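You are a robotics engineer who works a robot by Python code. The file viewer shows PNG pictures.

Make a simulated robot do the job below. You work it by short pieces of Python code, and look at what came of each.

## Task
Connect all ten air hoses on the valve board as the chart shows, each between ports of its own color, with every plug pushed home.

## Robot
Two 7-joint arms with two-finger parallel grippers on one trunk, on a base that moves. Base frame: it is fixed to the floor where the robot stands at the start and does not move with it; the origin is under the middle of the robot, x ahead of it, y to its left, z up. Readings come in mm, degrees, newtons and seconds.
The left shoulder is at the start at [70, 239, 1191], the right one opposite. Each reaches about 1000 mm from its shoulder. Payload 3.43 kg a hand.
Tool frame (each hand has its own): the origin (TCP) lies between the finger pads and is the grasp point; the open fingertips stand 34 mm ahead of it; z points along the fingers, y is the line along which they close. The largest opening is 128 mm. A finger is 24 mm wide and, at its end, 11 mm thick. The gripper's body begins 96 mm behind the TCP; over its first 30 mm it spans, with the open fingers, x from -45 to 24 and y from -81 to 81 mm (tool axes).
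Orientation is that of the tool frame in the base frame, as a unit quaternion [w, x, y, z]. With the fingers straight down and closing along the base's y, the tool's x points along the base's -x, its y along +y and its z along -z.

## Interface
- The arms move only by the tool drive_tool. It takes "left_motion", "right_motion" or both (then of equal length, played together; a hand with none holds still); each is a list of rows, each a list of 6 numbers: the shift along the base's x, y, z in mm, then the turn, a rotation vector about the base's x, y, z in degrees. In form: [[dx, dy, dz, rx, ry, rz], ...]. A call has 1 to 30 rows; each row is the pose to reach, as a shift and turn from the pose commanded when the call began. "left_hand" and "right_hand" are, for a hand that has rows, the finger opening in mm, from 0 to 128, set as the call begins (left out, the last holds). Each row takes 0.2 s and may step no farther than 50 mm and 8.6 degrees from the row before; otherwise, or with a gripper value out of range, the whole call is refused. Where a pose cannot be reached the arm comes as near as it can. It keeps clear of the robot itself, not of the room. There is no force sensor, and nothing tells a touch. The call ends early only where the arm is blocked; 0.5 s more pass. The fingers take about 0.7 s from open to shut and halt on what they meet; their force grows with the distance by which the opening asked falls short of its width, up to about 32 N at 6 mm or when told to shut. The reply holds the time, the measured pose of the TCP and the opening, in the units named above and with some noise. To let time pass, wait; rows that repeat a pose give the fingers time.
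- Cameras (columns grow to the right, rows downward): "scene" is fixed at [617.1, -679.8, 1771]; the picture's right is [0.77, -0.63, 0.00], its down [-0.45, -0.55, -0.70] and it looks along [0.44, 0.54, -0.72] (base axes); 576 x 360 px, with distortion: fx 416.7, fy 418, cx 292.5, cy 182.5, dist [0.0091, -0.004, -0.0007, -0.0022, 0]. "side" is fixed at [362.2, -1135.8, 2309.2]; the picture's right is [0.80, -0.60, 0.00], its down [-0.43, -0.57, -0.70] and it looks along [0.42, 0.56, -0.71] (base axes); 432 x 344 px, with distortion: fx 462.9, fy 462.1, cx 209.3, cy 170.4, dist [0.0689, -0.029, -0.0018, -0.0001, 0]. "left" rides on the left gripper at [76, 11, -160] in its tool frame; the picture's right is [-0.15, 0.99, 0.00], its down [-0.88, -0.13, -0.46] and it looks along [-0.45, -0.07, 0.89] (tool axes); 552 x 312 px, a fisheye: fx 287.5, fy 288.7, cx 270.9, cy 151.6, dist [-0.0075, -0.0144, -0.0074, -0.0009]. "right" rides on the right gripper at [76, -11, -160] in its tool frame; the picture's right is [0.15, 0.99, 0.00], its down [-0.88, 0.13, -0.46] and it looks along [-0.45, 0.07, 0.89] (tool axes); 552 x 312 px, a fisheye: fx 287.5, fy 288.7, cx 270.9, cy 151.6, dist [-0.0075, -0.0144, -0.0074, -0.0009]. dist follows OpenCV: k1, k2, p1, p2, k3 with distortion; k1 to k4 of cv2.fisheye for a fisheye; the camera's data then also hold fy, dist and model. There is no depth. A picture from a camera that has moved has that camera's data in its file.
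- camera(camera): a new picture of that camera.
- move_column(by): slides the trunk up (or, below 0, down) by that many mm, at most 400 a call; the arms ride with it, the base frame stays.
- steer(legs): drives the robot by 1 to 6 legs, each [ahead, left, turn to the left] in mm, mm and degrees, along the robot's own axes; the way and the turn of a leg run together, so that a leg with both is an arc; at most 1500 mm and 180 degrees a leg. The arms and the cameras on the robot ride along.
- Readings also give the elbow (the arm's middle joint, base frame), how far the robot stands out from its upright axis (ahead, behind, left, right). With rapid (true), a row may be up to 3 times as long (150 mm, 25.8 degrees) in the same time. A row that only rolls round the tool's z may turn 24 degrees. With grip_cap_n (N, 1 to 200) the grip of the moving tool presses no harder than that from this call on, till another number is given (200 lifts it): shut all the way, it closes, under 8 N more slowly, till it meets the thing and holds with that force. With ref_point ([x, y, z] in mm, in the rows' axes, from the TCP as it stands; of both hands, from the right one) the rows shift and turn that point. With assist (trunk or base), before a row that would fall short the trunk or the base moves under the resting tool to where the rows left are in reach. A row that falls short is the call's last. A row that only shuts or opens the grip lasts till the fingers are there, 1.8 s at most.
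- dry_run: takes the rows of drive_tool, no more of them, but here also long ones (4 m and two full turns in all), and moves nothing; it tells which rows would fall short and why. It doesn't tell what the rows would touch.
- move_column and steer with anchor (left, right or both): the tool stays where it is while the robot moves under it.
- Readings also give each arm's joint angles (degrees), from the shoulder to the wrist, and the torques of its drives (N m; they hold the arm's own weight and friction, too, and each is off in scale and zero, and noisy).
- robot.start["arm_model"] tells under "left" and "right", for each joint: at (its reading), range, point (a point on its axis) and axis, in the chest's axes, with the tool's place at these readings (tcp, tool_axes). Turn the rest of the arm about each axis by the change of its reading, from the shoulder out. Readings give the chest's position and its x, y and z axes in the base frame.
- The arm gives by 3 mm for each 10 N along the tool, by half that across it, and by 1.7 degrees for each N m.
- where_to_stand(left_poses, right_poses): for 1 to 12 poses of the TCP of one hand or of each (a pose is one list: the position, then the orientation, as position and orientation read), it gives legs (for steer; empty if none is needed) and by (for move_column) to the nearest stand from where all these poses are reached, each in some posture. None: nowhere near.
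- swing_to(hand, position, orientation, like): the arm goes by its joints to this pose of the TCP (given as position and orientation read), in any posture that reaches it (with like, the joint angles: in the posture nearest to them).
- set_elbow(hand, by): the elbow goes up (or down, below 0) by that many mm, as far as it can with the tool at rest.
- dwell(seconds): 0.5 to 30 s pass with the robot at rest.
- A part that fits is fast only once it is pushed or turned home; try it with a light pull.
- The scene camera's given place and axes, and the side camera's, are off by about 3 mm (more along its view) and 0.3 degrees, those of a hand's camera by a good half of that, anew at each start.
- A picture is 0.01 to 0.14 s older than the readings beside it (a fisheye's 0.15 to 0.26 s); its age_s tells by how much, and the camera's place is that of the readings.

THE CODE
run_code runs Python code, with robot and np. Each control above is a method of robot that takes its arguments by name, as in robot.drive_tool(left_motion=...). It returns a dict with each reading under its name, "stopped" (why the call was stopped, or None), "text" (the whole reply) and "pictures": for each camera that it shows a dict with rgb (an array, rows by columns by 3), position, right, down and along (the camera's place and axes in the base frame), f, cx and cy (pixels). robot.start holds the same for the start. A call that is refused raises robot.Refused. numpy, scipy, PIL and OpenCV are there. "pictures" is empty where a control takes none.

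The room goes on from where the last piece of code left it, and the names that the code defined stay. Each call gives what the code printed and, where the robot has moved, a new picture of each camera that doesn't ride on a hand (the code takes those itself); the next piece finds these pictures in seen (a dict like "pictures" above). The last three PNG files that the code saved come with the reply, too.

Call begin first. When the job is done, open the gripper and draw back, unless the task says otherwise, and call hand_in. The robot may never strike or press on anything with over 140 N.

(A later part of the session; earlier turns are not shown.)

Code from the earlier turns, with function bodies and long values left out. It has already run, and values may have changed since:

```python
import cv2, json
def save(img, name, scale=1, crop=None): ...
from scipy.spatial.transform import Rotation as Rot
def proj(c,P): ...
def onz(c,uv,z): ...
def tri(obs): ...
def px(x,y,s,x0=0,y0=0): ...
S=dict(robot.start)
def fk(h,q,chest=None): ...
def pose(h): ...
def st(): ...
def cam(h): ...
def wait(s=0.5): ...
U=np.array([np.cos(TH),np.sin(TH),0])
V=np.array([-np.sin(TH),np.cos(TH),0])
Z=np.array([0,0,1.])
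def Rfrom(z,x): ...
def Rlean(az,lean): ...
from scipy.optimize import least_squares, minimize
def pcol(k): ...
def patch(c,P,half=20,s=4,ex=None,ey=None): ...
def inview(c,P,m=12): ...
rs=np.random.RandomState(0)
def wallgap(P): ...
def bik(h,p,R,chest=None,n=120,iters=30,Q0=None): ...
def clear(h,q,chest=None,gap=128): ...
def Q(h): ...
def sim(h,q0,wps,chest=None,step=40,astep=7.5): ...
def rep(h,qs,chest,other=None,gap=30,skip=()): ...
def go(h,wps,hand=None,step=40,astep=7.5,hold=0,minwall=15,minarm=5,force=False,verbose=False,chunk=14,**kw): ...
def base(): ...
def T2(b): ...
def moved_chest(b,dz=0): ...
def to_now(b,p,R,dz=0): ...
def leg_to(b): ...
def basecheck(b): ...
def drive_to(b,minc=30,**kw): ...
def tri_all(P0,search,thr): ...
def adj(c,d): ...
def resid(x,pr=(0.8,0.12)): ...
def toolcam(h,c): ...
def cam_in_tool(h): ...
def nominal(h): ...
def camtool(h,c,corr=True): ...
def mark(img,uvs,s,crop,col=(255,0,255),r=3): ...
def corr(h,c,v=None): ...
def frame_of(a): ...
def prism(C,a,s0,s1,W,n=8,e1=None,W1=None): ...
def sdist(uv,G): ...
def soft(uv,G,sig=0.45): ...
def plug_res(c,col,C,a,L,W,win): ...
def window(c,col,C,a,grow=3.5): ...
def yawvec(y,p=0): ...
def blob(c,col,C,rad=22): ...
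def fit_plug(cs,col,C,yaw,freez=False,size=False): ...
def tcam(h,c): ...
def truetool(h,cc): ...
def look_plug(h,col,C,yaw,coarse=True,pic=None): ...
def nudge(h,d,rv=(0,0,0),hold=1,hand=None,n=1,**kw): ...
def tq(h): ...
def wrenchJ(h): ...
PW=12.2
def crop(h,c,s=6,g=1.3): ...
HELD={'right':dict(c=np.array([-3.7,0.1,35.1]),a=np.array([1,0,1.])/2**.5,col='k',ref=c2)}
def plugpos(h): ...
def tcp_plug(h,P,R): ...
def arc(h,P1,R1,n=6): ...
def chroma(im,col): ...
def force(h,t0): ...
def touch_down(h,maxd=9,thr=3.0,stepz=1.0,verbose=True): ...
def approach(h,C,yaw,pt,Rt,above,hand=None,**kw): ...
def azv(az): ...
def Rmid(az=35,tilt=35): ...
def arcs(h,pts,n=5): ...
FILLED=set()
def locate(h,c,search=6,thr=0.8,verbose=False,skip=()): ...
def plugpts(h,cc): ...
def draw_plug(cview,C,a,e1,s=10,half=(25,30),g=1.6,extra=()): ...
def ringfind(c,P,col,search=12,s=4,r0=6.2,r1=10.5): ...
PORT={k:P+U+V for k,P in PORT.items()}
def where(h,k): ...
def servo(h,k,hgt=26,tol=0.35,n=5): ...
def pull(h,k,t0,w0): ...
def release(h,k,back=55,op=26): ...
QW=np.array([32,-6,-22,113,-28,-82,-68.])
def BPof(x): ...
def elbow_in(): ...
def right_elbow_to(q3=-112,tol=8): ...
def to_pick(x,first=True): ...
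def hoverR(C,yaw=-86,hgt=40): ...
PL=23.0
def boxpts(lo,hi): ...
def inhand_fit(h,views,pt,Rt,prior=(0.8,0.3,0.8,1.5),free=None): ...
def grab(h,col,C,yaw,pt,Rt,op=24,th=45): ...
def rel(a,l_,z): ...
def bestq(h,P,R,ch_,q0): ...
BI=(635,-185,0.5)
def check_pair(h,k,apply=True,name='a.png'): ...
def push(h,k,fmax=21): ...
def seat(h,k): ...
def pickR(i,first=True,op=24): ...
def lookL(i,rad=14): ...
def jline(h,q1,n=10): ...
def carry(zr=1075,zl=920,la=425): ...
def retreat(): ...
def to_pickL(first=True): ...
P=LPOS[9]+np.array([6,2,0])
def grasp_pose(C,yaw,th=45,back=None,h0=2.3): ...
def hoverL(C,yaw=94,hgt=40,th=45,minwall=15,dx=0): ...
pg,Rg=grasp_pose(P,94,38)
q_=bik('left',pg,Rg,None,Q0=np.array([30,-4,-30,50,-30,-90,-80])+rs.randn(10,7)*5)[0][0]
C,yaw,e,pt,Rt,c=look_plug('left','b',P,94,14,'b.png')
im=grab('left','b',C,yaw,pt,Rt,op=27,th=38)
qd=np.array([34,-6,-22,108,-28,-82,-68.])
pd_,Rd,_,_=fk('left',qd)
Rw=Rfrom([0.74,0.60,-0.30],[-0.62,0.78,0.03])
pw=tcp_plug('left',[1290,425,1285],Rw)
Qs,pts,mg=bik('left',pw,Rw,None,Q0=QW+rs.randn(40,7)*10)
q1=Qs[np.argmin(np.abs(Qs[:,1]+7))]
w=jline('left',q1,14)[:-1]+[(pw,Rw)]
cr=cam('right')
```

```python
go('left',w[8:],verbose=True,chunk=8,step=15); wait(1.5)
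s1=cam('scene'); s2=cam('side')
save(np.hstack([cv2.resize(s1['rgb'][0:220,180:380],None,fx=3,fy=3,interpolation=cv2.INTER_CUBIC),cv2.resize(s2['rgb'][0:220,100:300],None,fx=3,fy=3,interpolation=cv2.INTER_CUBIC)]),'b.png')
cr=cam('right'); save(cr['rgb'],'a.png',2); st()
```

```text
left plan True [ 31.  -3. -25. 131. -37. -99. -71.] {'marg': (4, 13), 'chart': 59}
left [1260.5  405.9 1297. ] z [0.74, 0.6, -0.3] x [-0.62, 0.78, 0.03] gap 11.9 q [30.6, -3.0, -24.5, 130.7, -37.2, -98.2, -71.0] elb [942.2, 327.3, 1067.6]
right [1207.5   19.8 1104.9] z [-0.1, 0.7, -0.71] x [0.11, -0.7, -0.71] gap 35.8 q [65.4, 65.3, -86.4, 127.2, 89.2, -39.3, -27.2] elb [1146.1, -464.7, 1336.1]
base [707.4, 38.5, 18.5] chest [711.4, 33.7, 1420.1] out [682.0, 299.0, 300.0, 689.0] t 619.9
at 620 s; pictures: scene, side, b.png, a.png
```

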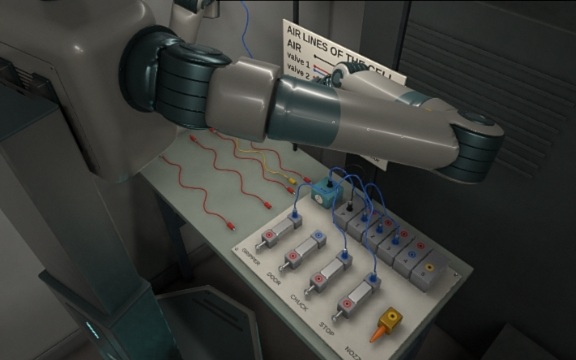

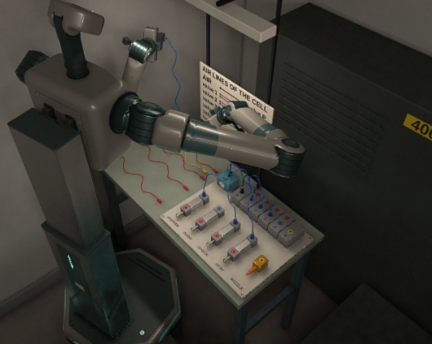

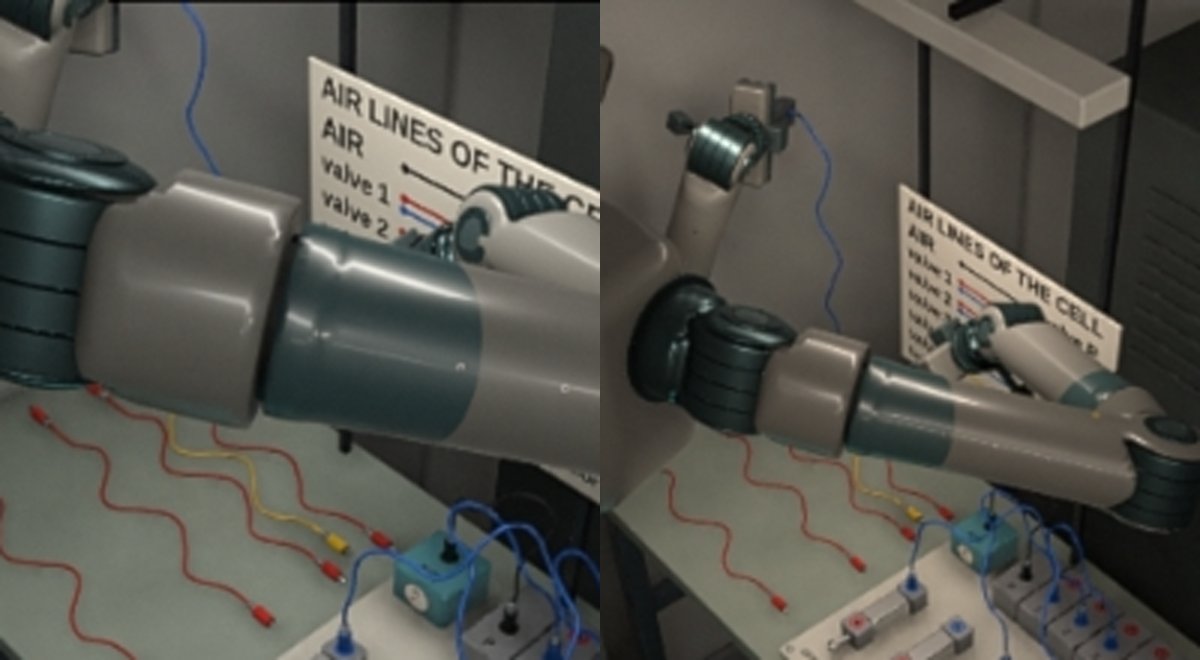

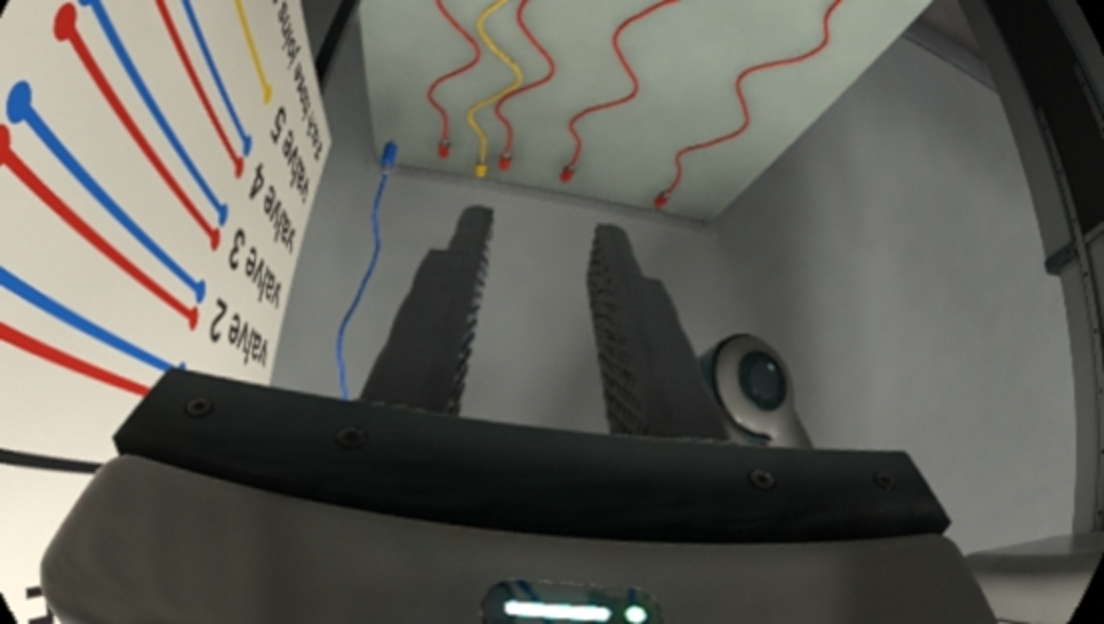

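```python
b=(460,0,14); print(basecheck(b)); drive_to(b,minc=25); wait(3)
Lp=plugpos('left'); print(Lp)
guess=Lp+np.array([0,-95,-420])
Ra=Rlean(-112,45); Rb=Rlean(-140,40)
go('right',[(guess-Ra[:,2]*130+Z*10,Ra)],hand=70,verbose=True); wait(2)
v1=corr('right',cam('right')); wait(); v1b=corr('right',cam('right'))
print('swing',np.abs(v1['rgb'].astype(int)-v1b['rgb']).max())
save(v1['rgb'],'a.png',2); print(proj(v1,guess))
```

```text
{'rchart': 36, 'rpost2': 62}
[1068.81  339.64 1285.98]
right plan True [ 52.  30. -82. 101.  43. -41.  18.] {'marg': (4, 19)}
swing 22
[271.47  81.7 ]
at 632 s; pictures: scene, side, a.png
```

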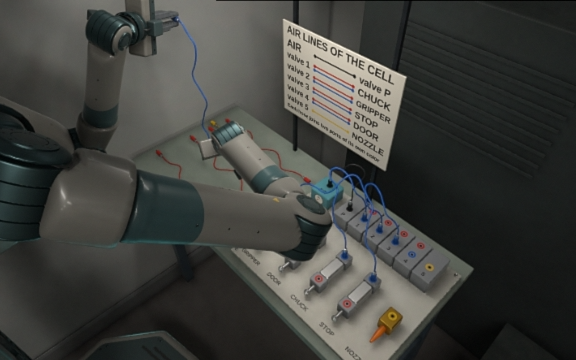

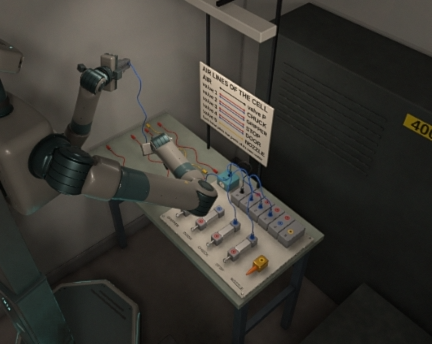

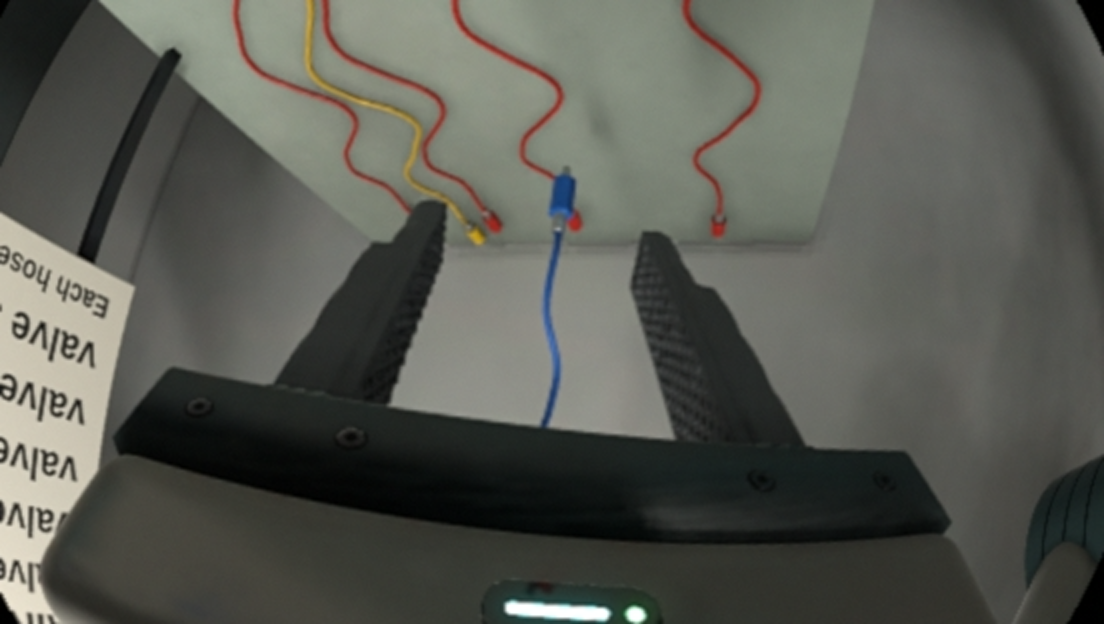

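```python
def blobpx(c,col,uv0,rad=30):
    m=chroma(c['rgb'],col); m=cv2.GaussianBlur(np.clip(m,0,1),(0,0),3.5)
    u,v=np.round(uv0).astype(int); x0,y0=max(0,u-rad),max(0,v-rad); sub=m[y0:v+rad,x0:u+rad]
    iy,ix=np.unravel_index(sub.argmax(),sub.shape); return np.array([ix+x0,iy+y0],float)
def fit_free(cs,col,C,a,roll=0.):
    C=np.array(C,float); a=np.array(a,float)
    for grow in(5,3.5,3.5):
        a,f1,f2=frame_of(a); wins=[window(c,col,C,a,grow) for c in cs]
        def mod(d):
            a_=a+np.radians(d[3])*f1+np.radians(d[4])*f2; return C+d[:3],a_/np.linalg.norm(a_)
        def f(d):
            C_,a_=mod(d); r=[]
            for c,(G,m) in zip(cs,wins):
                s=soft(proj(c,prism(C_,a_,-PL/2,PL/2,PW+0.3,16)),G); toward=(c['position']-C_)@a_
                occ=soft(proj(c,prism(C_,a_,PL/2,PL/2+8,6,12)),G) if toward>0 else soft(proj(c,prism(C_,a_,-PL/2-10,-PL/2,9,12)),G)
                s=s*(1-occ); A=np.c_[s,np.ones(len(s))]; k=np.linalg.lstsq(A,m,rcond=None)[0]; r.append((A@k-m)/(m.std()+1e-6))
            return np.concatenate(r)
        s=least_squares(f,np.zeros(5),jac=lambda d:np.stack([(f(d+e*0.05)-f(d-e*0.05))/0.1 for e in np.eye(5)],1),max_nfev=20)
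        C,a=mod(s.x)
    return C,a,float(np.sqrt(np.mean(s.fun**2)))
guess=onz(v1,px(563,195,2),868); print(guess)
vs=[v1]
for az,ln in((-160,45),(-80,45)):
    R=Rlean(az,ln); Rm=Rlean(-120,45)
    go('right',[(guess-Rm[:,2]*125+Z*5,Rm),(guess-R[:,2]*125+Z*5,R)],verbose=True); wait(1)
    vs.append(corr('right',cam('right')))
uvs=[blobpx(v,'b',proj(v,guess)) for v in vs]
C0,e=tri(list(zip(vs,uvs))); print(C0,e)
Cd,ad,e=fit_free(vs,'b',C0,-Z); print(Cd,ad,e)
save(np.hstack([draw_plug(v,Cd,ad,None,s=8,g=1.3) for v in vs]),'a.png')
```

```text
[1063.47  274.7   868.  ]
right plan True [ 32.   4. -70. 101.  -8. -86.  62.] {'marg': (2, 27), 'arm': -3}
Traceback (most recent call last):
  File "code89", line 26, in <module>
    go('right',[(guess-Rm[:,2]*125+Z*5,Rm),(guess-R[:,2]*125+Z*5,R)],verbose=True); wait(1)
    ~~^^^^^^^^^^^^^^^^^^^^^^^^^^^^^^^^^^^^^^^^^^^^^^^^^^^^^^^^^^^^^^^^^^^^^^^^^^^^
  File "code27", line 16, in go
    if bad and not force: raise RuntimeError(f'clearance {w}')
                          ^^^^^^^^^^^^^^^^^^^^^^^^^^^^^^^^^^^^
RuntimeError: clearance {'marg': (2, 27), 'arm': -3}
at 632 s; pictures: none, as the robot has not moved
```

```python
vs=[v1]
for az,ln in((-135,45),(-75,45)):
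    R=Rlean(az,ln); Rm=Rlean(-112,45)
    go('right',[(guess-Rm[:,2]*125+Z*5,Rm),(guess-R[:,2]*125+Z*5,R)],verbose=True); wait(1)
    vs.append(corr('right',cam('right')))
uvs=[blobpx(v,'b',proj(v,guess)) for v in vs]
C0,e=tri(list(zip(vs,uvs))); print(C0,e)
Cd,ad,e=fit_free(vs,'b',C0,-Z); print(Cd,ad,e)
save(np.hstack([draw_plug(v,Cd,ad,None,s=8,g=1.3) for v in vs]),'a.png')
```

```text
right plan True [ 39.  18. -72. 105.  13. -65.  44.] {'marg': (4, 39)}
right plan True [ 63.  19. -86.  65. 111. -50. -69.] {'marg': (4, 40)}
[1062.44  270.4   870.86] [np.float64(0.4889889505299651), np.float64(0.24141840430231482), np.float64(0.5732993934229581)]
[1062.47  270.48  872.33] [-0.02  0.02 -1.  ] 0.3292373514167011
at 638 s; pictures: scene, side, a.png
```

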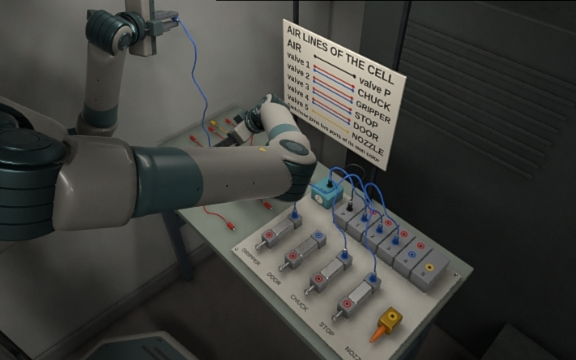

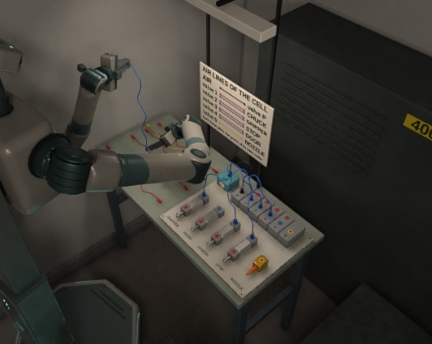

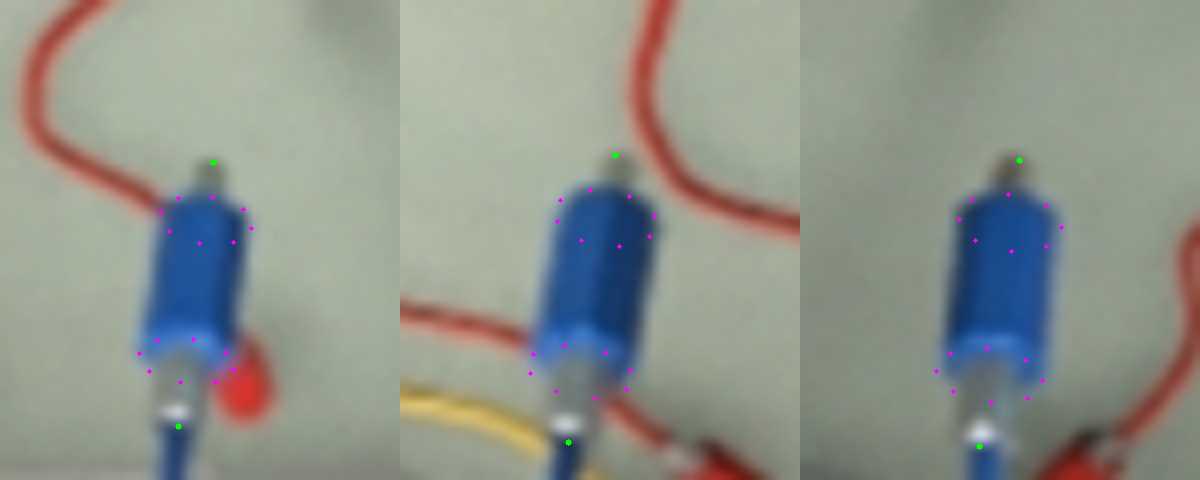

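```python
CT_AIR=np.array([-1.9,0,35.7])
def Rhold(az,a):
    R=Rlean(az,45); ax=np.cross(-Z,a); return Rot.from_rotvec(ax).as_matrix()@R
def air_step(col,Cd,ad,Rg,back,hand=None):
    c=corr('right',cam('right')); pt,Rt=truetool('right',c); p,R=pose('right'); R1=Rg@Rt.T@R
    go('right',[(Cd-Rg@CT_AIR-Rg[:,2]*back+R1@(R.T@(p-pt)),R1)],hand=hand,step=14,astep=5); wait(1)
    c=corr('right',cam('right')); pt,Rt=truetool('right',c)
    # bearing from this view, range from the triangulation
    G,m=window(c,col,Cd,ad,4.5); r_=Cd-c['position']; r_/=np.linalg.norm(r_); _,e1,e2=frame_of(r_)
    def f(d):
        C_=Cd+e1*d[0]+e2*d[1]; s=soft(proj(c,prism(C_,ad,-PL/2,PL/2,PW+0.2,16)),G)*(1-soft(proj(c,prism(C_,ad,-PL/2-10,-PL/2,9,12)),G))
        A=np.c_[s,np.ones(len(s))]; return (A@np.linalg.lstsq(A,m,rcond=None)[0]-m)/m.std()
    s=least_squares(f,np.zeros(2),jac=lambda d:np.stack([(f(d+e*0.05)-f(d-e*0.05))/0.1 for e in np.eye(2)],1))
    C_=Cd+e1*s.x[0]+e2*s.x[1]; print('shift',C_-Cd,'in tool',Rt.T@(C_-pt),Rt.T@ad,round(float(np.sqrt(np.mean(s.fun**2))),2))
    return C_,c,pt,Rt
Rg=Rhold(-113,ad)
go('right',[(Cd-Rg[:,2]*120,Rg)],hand=40,verbose=True); wait()
C1,c,pt,Rt=air_step('b',Cd,ad,Rg,40)
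C2,c,pt,Rt=air_step('b',C1,ad,Rg,0,hand=30)
save(draw_plug(c,C2,ad,Rt[:,1],s=10,g=1.3,half=(40,34)),'a.png'); st()
```

```text
right plan True [ 56.  27. -90.  98.  40. -37.  27.] {'marg': (2, 45)}
shift [1.   0.38 1.26] in tool [-2.41 -0.43 75.46] [0.71 0.   0.71] 0.36
shift [-0.3  -0.45 -1.24] in tool [-2.45  0.27 36.17] [ 0.71 -0.    0.71] 0.38
left [1038.2  322.5 1296.2] z [0.79, 0.54, -0.3] x [-0.56, 0.83, 0.03] gap 11.8 q [30.7, -3.1, -24.6, 130.8, -37.3, -98.4, -71.0] elb [712.1, 265.6, 1070.8]
right [1056.7  247.5  894.3] z [0.21, 0.69, -0.7] x [-0.25, -0.65, -0.72] gap 30.1 q [53.7, 16.5, -90.5, 79.8, 43.6, -29.4, 20.1] elb [931.4, -227.0, 1171.9]
base [457.9, -3.0, 14.0] chest [463.1, -2.2, 1419.6] out [682.0, 299.0, 302.0, 401.0] t 645.2
at 645 s; pictures: scene, side, a.png
```

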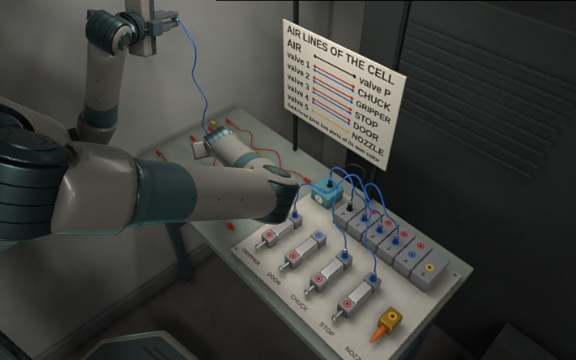

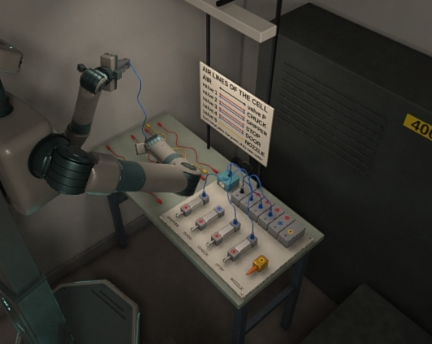

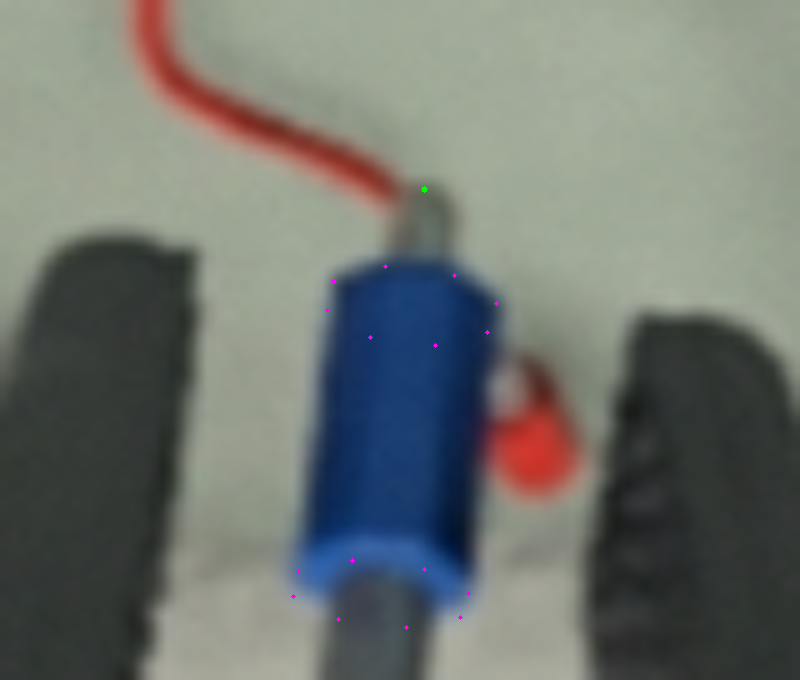

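```python
nudge('right',[0,0,-0.8]); wait()
C3,c,pt,Rt=air_step('b',C2,ad,Rg,0) if False else (C2,c,pt,Rt)
nudge('right',[0,0,0],hand=0,hold=4); wait()
HELD['right']=dict(c=Rt.T@(C2-pt)*np.array([1,0,1]),a=Rt.T@ad*np.array([1,0,1]),col='b'); HELD['right']['a']/=np.linalg.norm(HELD['right']['a'])
c2=cam('right'); d,(c1,a1),e=inhand_fit('right',[tcam('right',c2)],np.zeros(3),np.eye(3),prior=(1.5,0.3,0.05,0.1)); print(S['right_finger_gap'],HELD['right'],d,e)
save(draw_plug(tcam('right',c2),HELD['right']['c'],HELD['right']['a'],np.array([0,1.,0]),s=10,g=1.4),'a.png')
def Rins(h,az):
    a=HELD[h]['a']; return Rlean(az,np.degrees(np.arctan2(a[0],a[2])))
w=arcs('left',[([1060,330,1200],None),([1030,330,1080],Rmid(25,60)),([985,300,960],Rins('left',172))])
qs,ok=sim('left',Q('left'),w); print(ok,np.round(qs[::4]),rep('left',qs,None,Q('right')))
```

```text
11.5 {'c': array([-2.45,  0.  , 36.17]), 'a': array([ 0.71, -0.  ,  0.71]), 'col': 'b'} [-0.02 -0.5  -0.    0.01] 0.28811788018829965
True [[ 28.  -3. -25. 130. -38. -96. -69.]
 [ 20.  -0. -28. 128. -40. -88. -62.]
 [ 13.   2. -25. 128. -32. -86. -60.]
 [  9.   2. -21. 127. -25. -85. -56.]
 [  6.  -1. -16. 127. -19. -83. -49.]
 [  4.  -4. -10. 128. -12. -81. -43.]
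 [  1.  -6.  -4. 127.  -4. -79. -38.]
 [ -2.  -8.   2. 126.   5. -76. -33.]
 [ -4. -10.   7. 124.  14. -72. -28.]] {'marg': (2, 13), 'arm': 42}
at 648 s; pictures: scene, side, a.png
```

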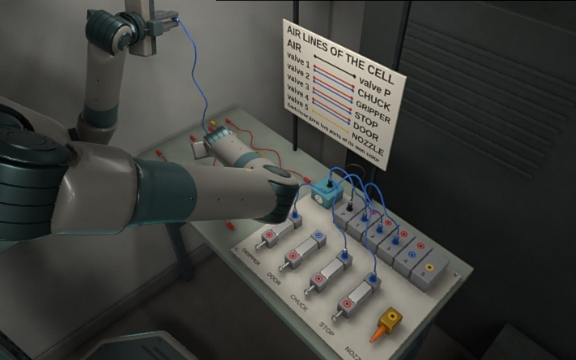

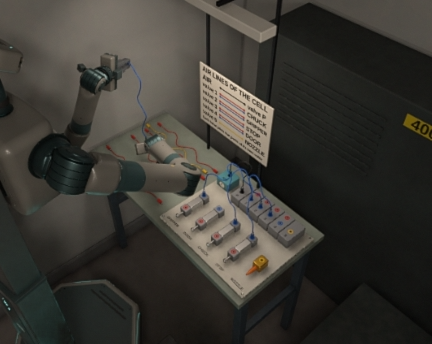

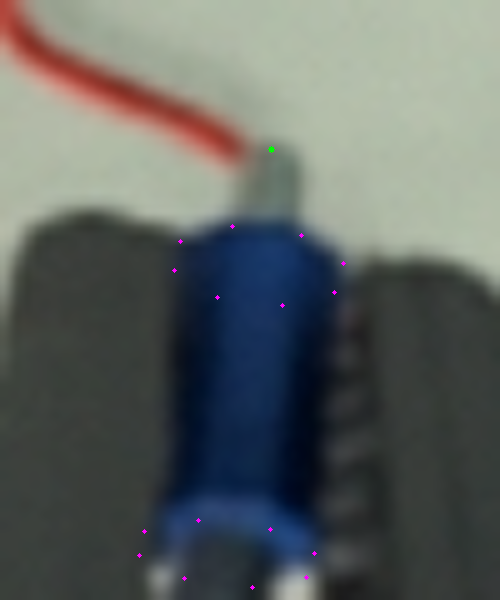

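```python
HELD['right']['c']=HELD['right']['c']+0.6*HELD['right']['a']
def air_to_carry():
    L=plugpos('left'); Rp=plugpos('right')
    go('left',arcs('left',[(L+np.array([-10,-10,-80]),None)]))
    go('right',arcs('right',[(Rp+np.array([-30,-130,70]),None)]))
    go('left',arcs('left',[([L[0]-50,L[1]-40,1085],Rmid(25,60))]),verbose=True)
    go('right',arcs('right',[(rel(490,-120,1060),Rlean(-90,45))]),verbose=True)
    go('left',arcs('left',[(rel(440,130,925),Rins('left',172))]),verbose=True)
    go('right',arcs('right',[(rel(490,-150,1075),None)]))
    right_elbow_to(-85,8)
air_to_carry(); print(plugpos('left'),plugpos('right'),basecheck(BI)); drive_to(BI); print(plugpos('left'),plugpos('right'))
go('left',arcs('left',[([1050,-160,905],Rins('left',170))]),verbose=True)
go('right',arcs('right',[([1090,-430,1050],Rlean(-100,45))]),verbose=True)
go('left',arcs('left',[([1045,-290,890],Rins('left',168))]),verbose=True)
go('right',arcs('right',[([1075,-440,885],None)]),verbose=True); wait(1)
cl=locate('left',cam('left'),verbose=True); cr=locate('right',cam('right'),verbose=True)
ims=[]
for h,own,oth in(('right',cr,cl),('left',cl,cr)):
    pt,Rt=truetool(h,own); d,(c1,a1),e=inhand_fit(h,[own,oth],pt,Rt,prior=(1.5,0.3,1.5,4)); print(h,d,e)
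    C,a,Rt=plugpts(h,own); ims.append(np.hstack([draw_plug(v,C,a,Rt[:,1],s=10,g=1.5,half=(28,30)) for v in(own,oth)]))
save(np.vstack(ims),'a.png'); save(np.vstack([cl['rgb'],cr['rgb']]),'b.png',2)
```

```text
left plan True [  9.   1. -27. 129. -32. -88. -60.] {'marg': (4, 14)}
right plan True [  77.   60. -103.  124.   89.  -31.  -25.] {'marg': (4, 20)}
left plan True [-28.  -5.  -4. 134.  10. -57. -21.] {'marg': (4, 7)}
right q [ 65.   64.2 -85.6 123.6  93.1 -39.9 -32.2] [864.6, -533.9, 1328.8]
[851.57 229.91 925.9 ] [ 969.52  -30.83 1075.81] {}
[1070.41  -48.59  922.91] [1123.08 -330.29 1075.53]
left plan False [-36. -22. -18. 125. -22. -42.  -8.] {'marg': (2, 1), 'board': 87}
right plan True [ 60.  76. -85. 119. 111. -42. -61.] {'marg': (4, 21)}
left plan True [-29. -19. -37. 110. -49. -46.  23.] {'marg': (2, 4), 'board': 71}
right plan True [ 43.  67. -86. 103. 116. -32. -82.] {'marg': (4, 27), 'board': 72}
left pnp [ 1.42 -0.24  0.08 -0.03  0.04 -0.05] {'GRr': 0.08, 'DOr': 0.04, 'DOb': 0.08, 'CHr': 0.04, 'STr': 0.1, 'NOZ': 0.15}
right pnp [-0.22  0.7   0.44 -0.02 -0.01  0.01] {'y5': 0.0, 'STr': 0.0}
right [-0.29 -0.45 -0.48 -0.25] 0.5010414351327401
left [-1.53  0.78  1.57  3.95] 0.7880109632435096
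at 673 s; pictures: scene, side, a.png, b.png
```

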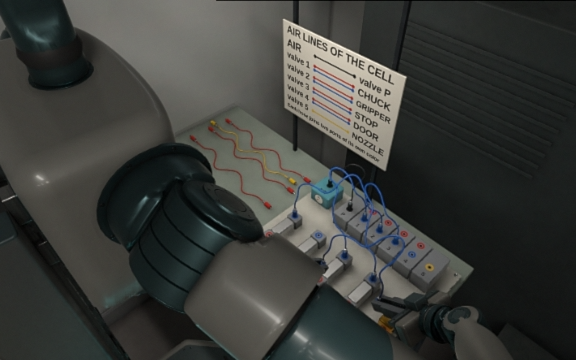

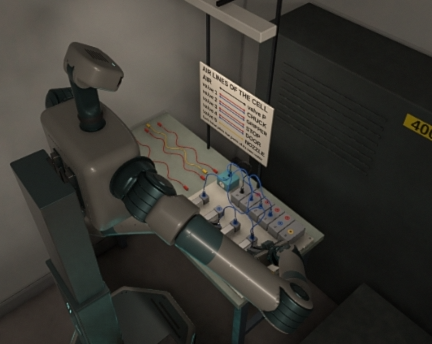

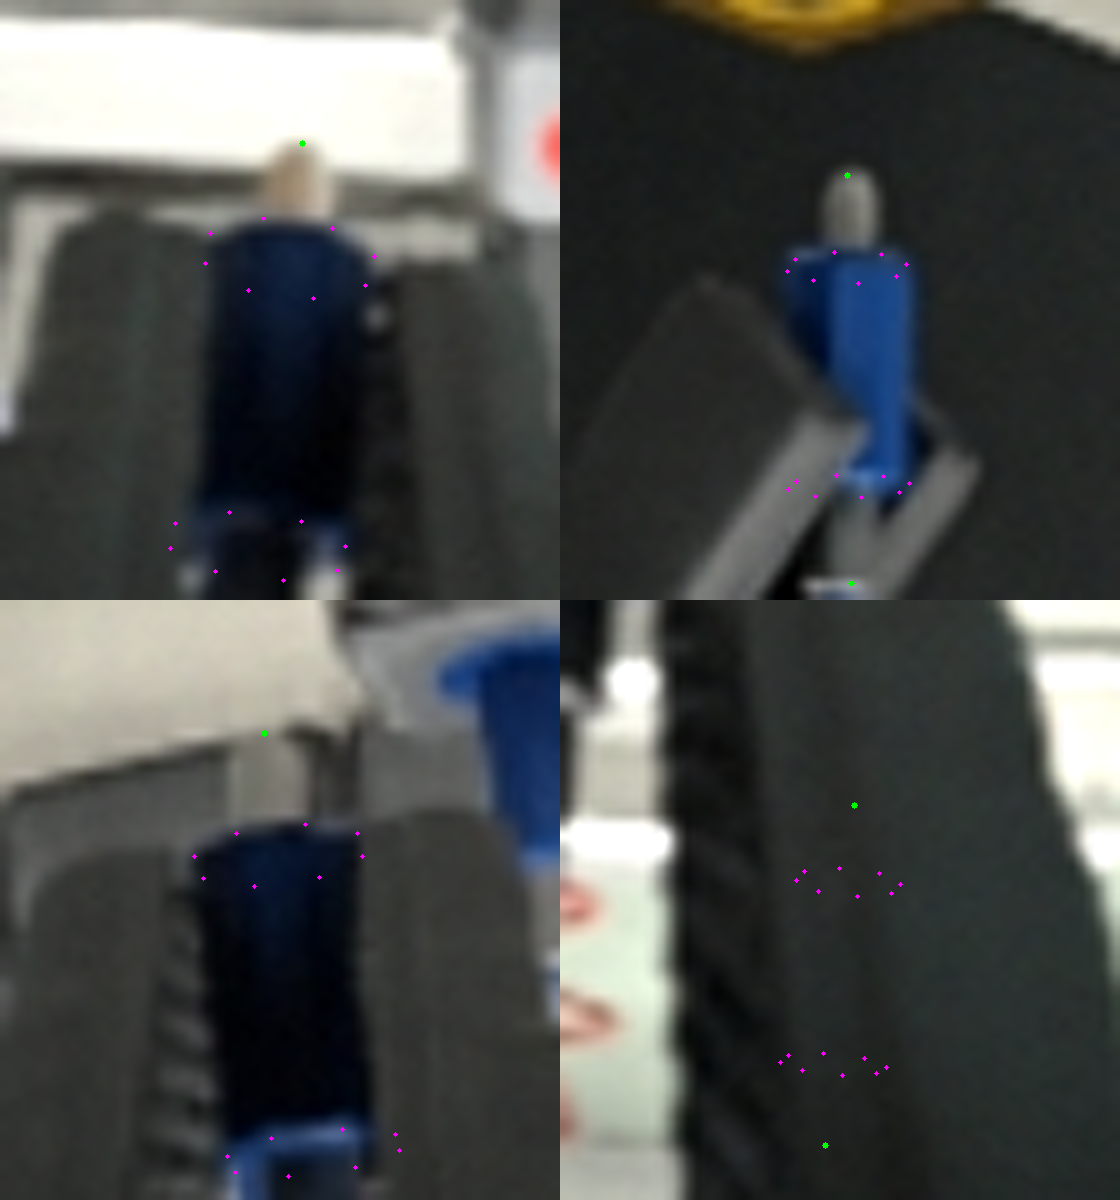

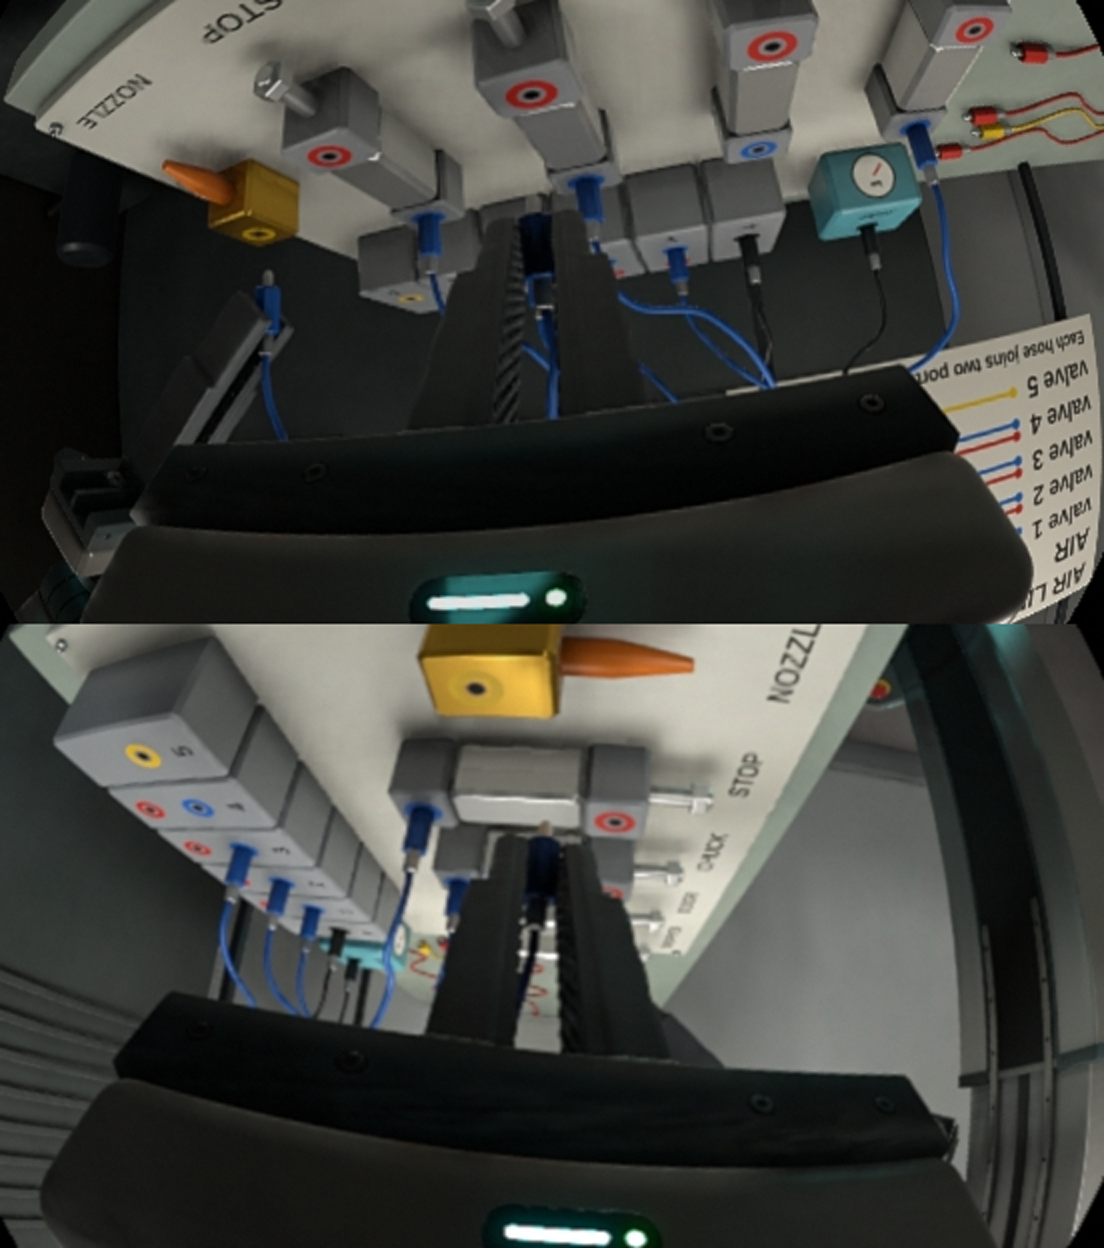

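```python
HELD['right']['c']=HELD['right']['c']+0.35*np.array([-0.707,0,0.707])+np.array([0,-0.15,0])
def plugfind(c,k,search=5):
    col=pcol(k)
    if col=='k' or k=='NOZ': return None,0
    P=PORT[k]; t=np.linspace(0,2*np.pi,24,endpoint=False)
    disc=proj(c,P+10.4*(np.outer(np.cos(t),U)+np.outer(np.sin(t),V))); body=proj(c,prism(P+Z*11.6,-Z,-11.5,11.5,12.5,16)); fer=proj(c,prism(P+Z*11.6,-Z,-22,-11.5,9.3,12))
    al=np.r_[disc,body]; x0,y0=np.floor(al.min(0)-3).astype(int); x1,y1=np.ceil(al.max(0)+3).astype(int)
    H_,W_=c['rgb'].shape[:2]
    if x0-search<0 or y0-search<0 or x1+search>=W_ or y1+search>=H_: return None,0
    X,Y=np.meshgrid(np.arange(x0,x1+1),np.arange(y0,y1+1)); G=np.c_[X.ravel(),Y.ravel()].astype(float)
    def model(d): return np.maximum(soft(disc+d,G,0.55),soft(body+d,G,0.55))*(1-soft(fer+d,G,0.55))
    M=np.clip(chroma(c['rgb'],col),-0.05,0.38 if col=='b' else 0.5)
    res=cv2.matchTemplate(M[y0-search:y1+search+1,x0-search:x1+search+1].astype(np.float32),model(np.zeros(2)).reshape(X.shape).astype(np.float32),cv2.TM_CCOEFF_NORMED)
    iy,ix=np.unravel_index(res.argmax(),res.shape)
    if not(0<ix<2*search and 0<iy<2*search): return None,0
    sub=lambda a,b,c_: 0.5*(a-c_)/(a-2*b+c_)
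    d=np.array([ix-search+sub(*res[iy,ix-1:ix+2]),iy-search+sub(*res[iy-1:iy+2,ix])])
    return proj(c,P)+d,float(res.max())
def holefind(c,P,search=6,s=4):
    im=patch(c,P,search+8,s).astype(np.float32); m=np.log(im.sum(2)+30)
    g=np.arange(-7*s,7*s+1)/s; rr=np.hypot(*np.meshgrid(g,g)); T=cv2.GaussianBlur((rr>3.2).astype(np.float32),(0,0),0.8*s)
    res=np.nan_to_num(cv2.matchTemplate(m,T,cv2.TM_CCOEFF_NORMED,mask=(rr<6.3).astype(np.float32)),nan=-1,posinf=-1,neginf=-1)
    iy,ix=np.unravel_index(res.argmax(),res.shape)
    Qp=np.array(P)-V*(ix/s-search-1)-U*(iy/s-search-1); return Qp,proj(c,Qp),float(res.max())
def locate(h,c,search=6,thr=0.8,verbose=False,skip=()):
    cc=corr(h,c); obs=[]
    for k,P in PORT.items():
        if k in skip or not inview(cc,P,10): continue
        d=P-cc['position']; L_=np.linalg.norm(d)
        if L_>430: continue
        if k in FILLED:
            uv,s_=plugfind(cc,k)
            if s_>0.88: obs.append((k,uv,0.3))
        else:
            if -d[2]/L_<0.2: continue
            Qp,uv,s_=holefind(cc,P,search) if k=='NOZ' else ringfind(cc,P,pcol(k),search=search)
            if s_>thr: obs.append((k,uv,0.2 if k=='NOZ' else 0.12))
    pr=np.array([2,2,2,.15,.15,.15])
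    def f(d):
        c2=adj(cc,np.r_[d[:3],np.radians(d[3:])])
        return np.r_[np.concatenate([(proj(c2,PORT[k])-uv)/sg for k,uv,sg in obs]) if obs else [],d/pr]
    s=least_squares(f,np.zeros(6),loss='soft_l1',f_scale=1.0); d=s.x
    c2=adj(cc,np.r_[d[:3],np.radians(d[3:])])
    if verbose: print(h,'pnp',d,{k+('*' if k in FILLED else ''):np.round(proj(c2,PORT[k])-uv,1).tolist() for k,uv,_ in obs})
    c2['n']=len(obs); return c2
_=locate('left',cam('left'),verbose=True); _=locate('right',cam('right'),verbose=True)
go('right',arcs('right',[([1085,-450,1020],None)]),verbose=True)
go('left',arcs('left',[([1065,-200,905],None)]),verbose=True)
go('right',arcs('right',[(PORT['b4']+np.array([-30,-40,190]),None),(PORT['b4']+np.array([0,-15,90]),None),(PORT['b4']+Z*42,None)]),verbose=True)
wait(); _=locate('right',cam('right'),verbose=True); servo('right','b4',32,tol=0.8)
d,c1,a1=check_pair('right','b4')
```

```text
left pnp [ 1.49 -0.28  0.03 -0.05  0.02 -0.06] {'GRr': [-0.0, -0.0], 'DOr': [0.0, -0.0], 'DOb': [0.1, 0.0], 'CHr': [0.0, 0.0], 'CHb*': [-0.3, 0.0], 'STr': [0.0, 0.1], 'STb*': [-0.1, -0.1], 'NOZ': [-0.0, -0.1]}
right pnp [-0.71  0.65  0.22 -0.03  0.08  0.03] {'b2*': [-0.1, -0.3], 'b3*': [0.0, -0.3], 'y5': [0.0, 0.1], 'CHb*': [-0.1, 0.0], 'STr': [-0.0, 0.1], 'STb*': [0.3, 0.1], 'NOZ': [-0.1, -0.6]}
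right plan True [ 54.  76. -83. 116. 114. -41. -69.] {'marg': (4, 28)}
left plan True [-16.   3. -45. 121. -38. -64.  36.] {'marg': (2, 20), 'board': 76}
right plan True [ 52.  45. -79.  71. 120. -50. -85.] {'marg': (4, 34), 'board': 70}
right pnp [ 1.    0.38  1.23 -0.04  0.01  0.02] {'r3': [-0.0, -0.1], 'r4': [-0.0, 0.0], 'b4': [0.0, 0.1], 'CHb*': [0.0, -0.2], 'STr': [-0.0, 0.1], 'STb*': [0.1, -0.0], 'NOZ': [-0.0, -0.7]}
servo 1 [ 0.03  0.22 31.61] rings 6
in-hand change [-1.02 -0.01  1.09  0.67] res 0.55 rings 6 8 dist 488
plug [ 0.08  0.44 31.69] [ 0.  0. -1.]
at 681 s; pictures: scene, side, a.png, b.png
```

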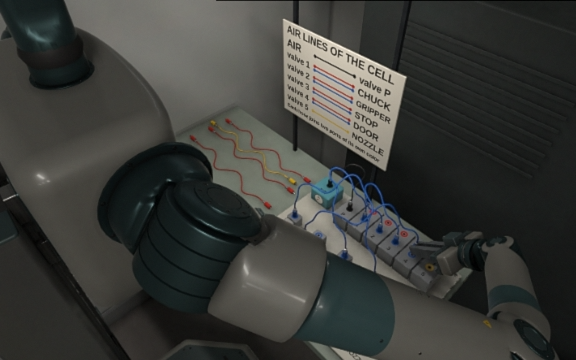

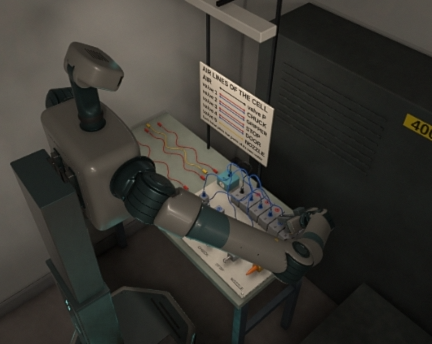

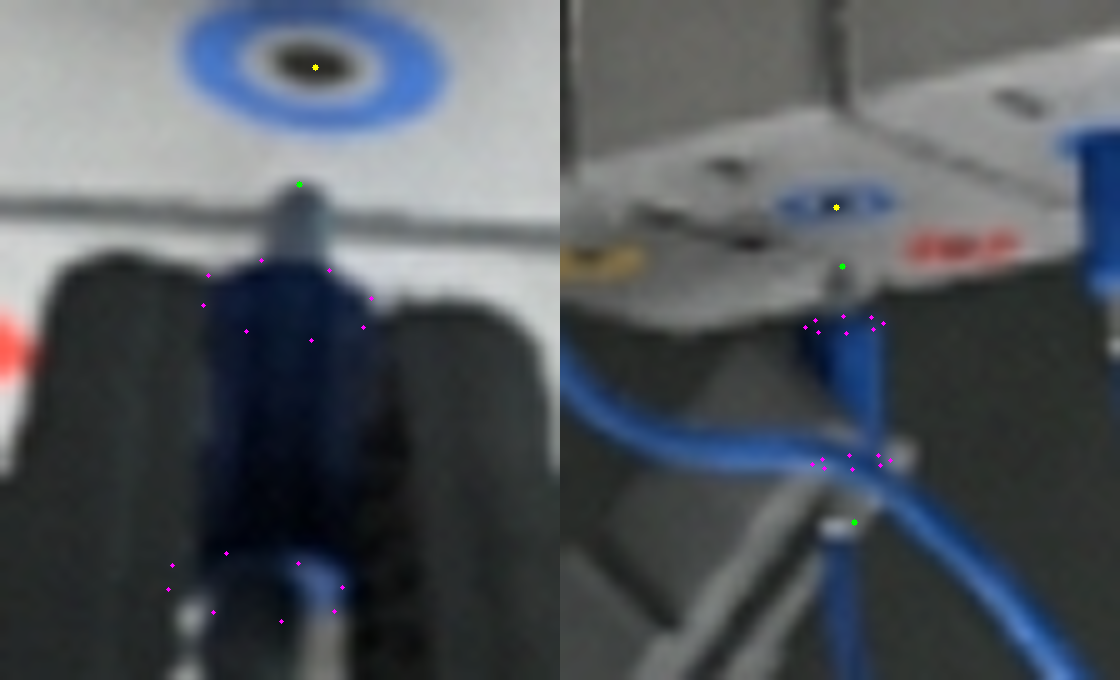

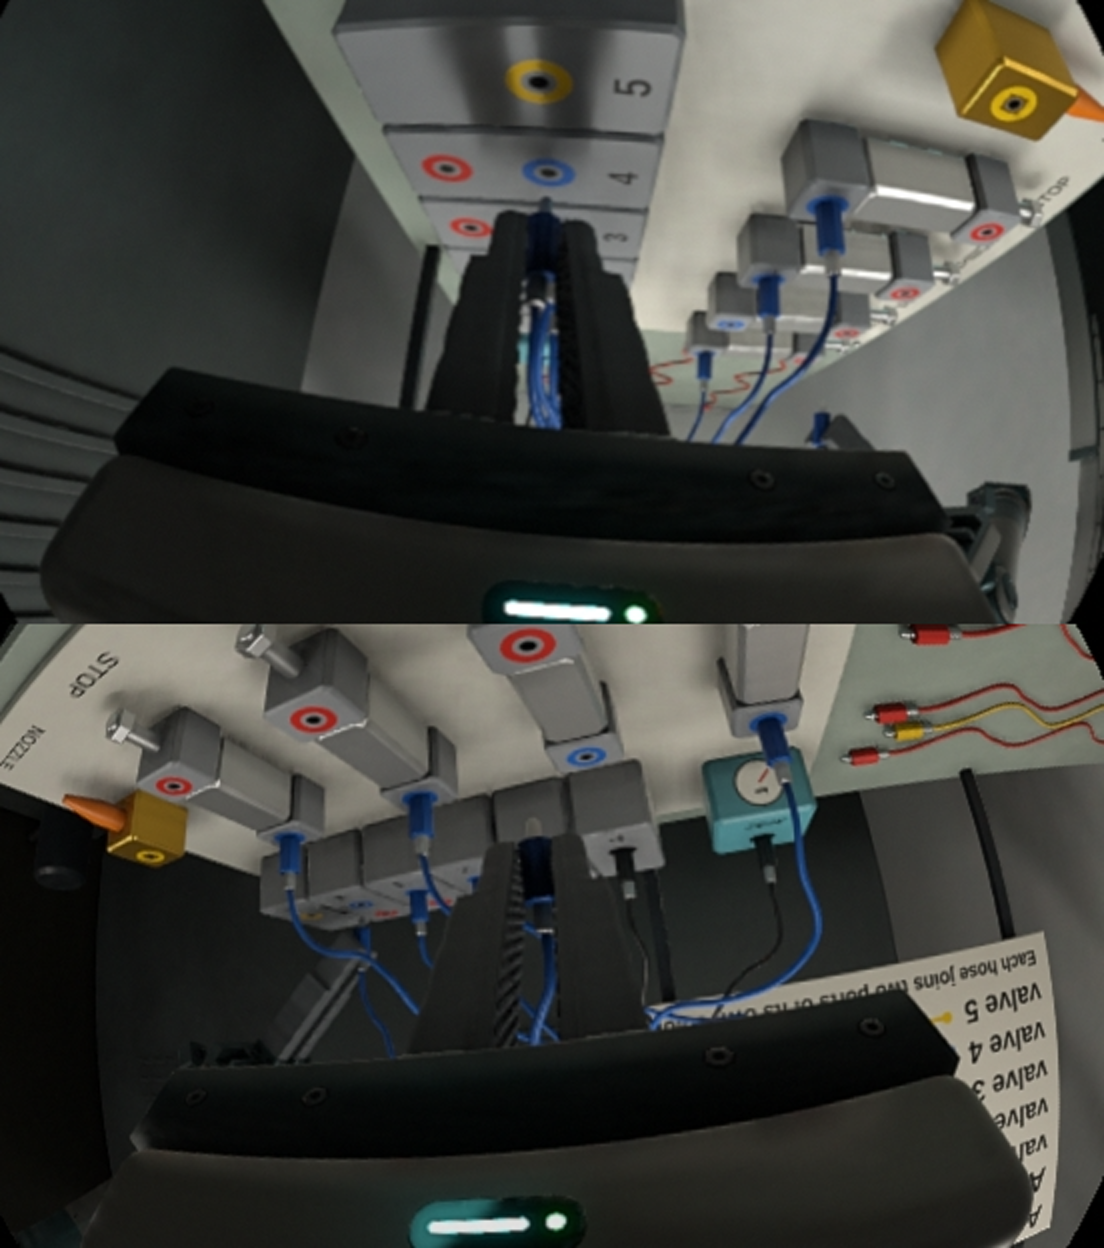

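```python
NOZV=[locate('right',cam('right'),skip=['NOZ'])]
seat('right','b4'); release('right','b4')
go('right',[([1200,-500,950],Rlean(-85,42))],hand=110,verbose=True)
go('left',arcs('left',[(PORT['DOb']+np.array([-30,0,55]),Rins('left',172)),(PORT['DOb']+Z*42,None)]),verbose=True)
wait(); servo('left','DOb',32,tol=0.8)
d,c1,a1=check_pair('left','DOb')
NOZV.append(locate('right',cam('right'),skip=['NOZ']))
```

```text
servo 1 [-0.31  0.15 26.21] rings 6
push 24.2/0 21.4/1 20.6/1 19.2/3 18.4/4 17.9/5 16.9/7 16.4/9 15.9/10 15.5/11 13.5/10 11.6/10 11.5/13 11.6/17 11.5/19 11.4/23
end [ 0.23  0.24 11.43] [-2.64  0.14 22.9 ] rings 4
pull [ 3.64  1.08 -3.83] height 11.48 was 11.43
b4 SEATED
right plan True [ 56.  55. -82.  78. 121. -63. -95.] {'marg': (5, 41)}
left plan True [-10.   2. -40. 112. -36. -61.  39.] {'marg': (2, 25), 'board': 53}
servo 1 [-0.66 -0.36 32.37] rings 8
in-hand change [-1.27  0.29  1.59  4.48] res 0.53 rings 8 6 dist 525
plug [-0.65 -0.38 32.42] [-0.  0. -1.]
at 704 s; pictures: scene, side, c.png, a.png, b.png
```

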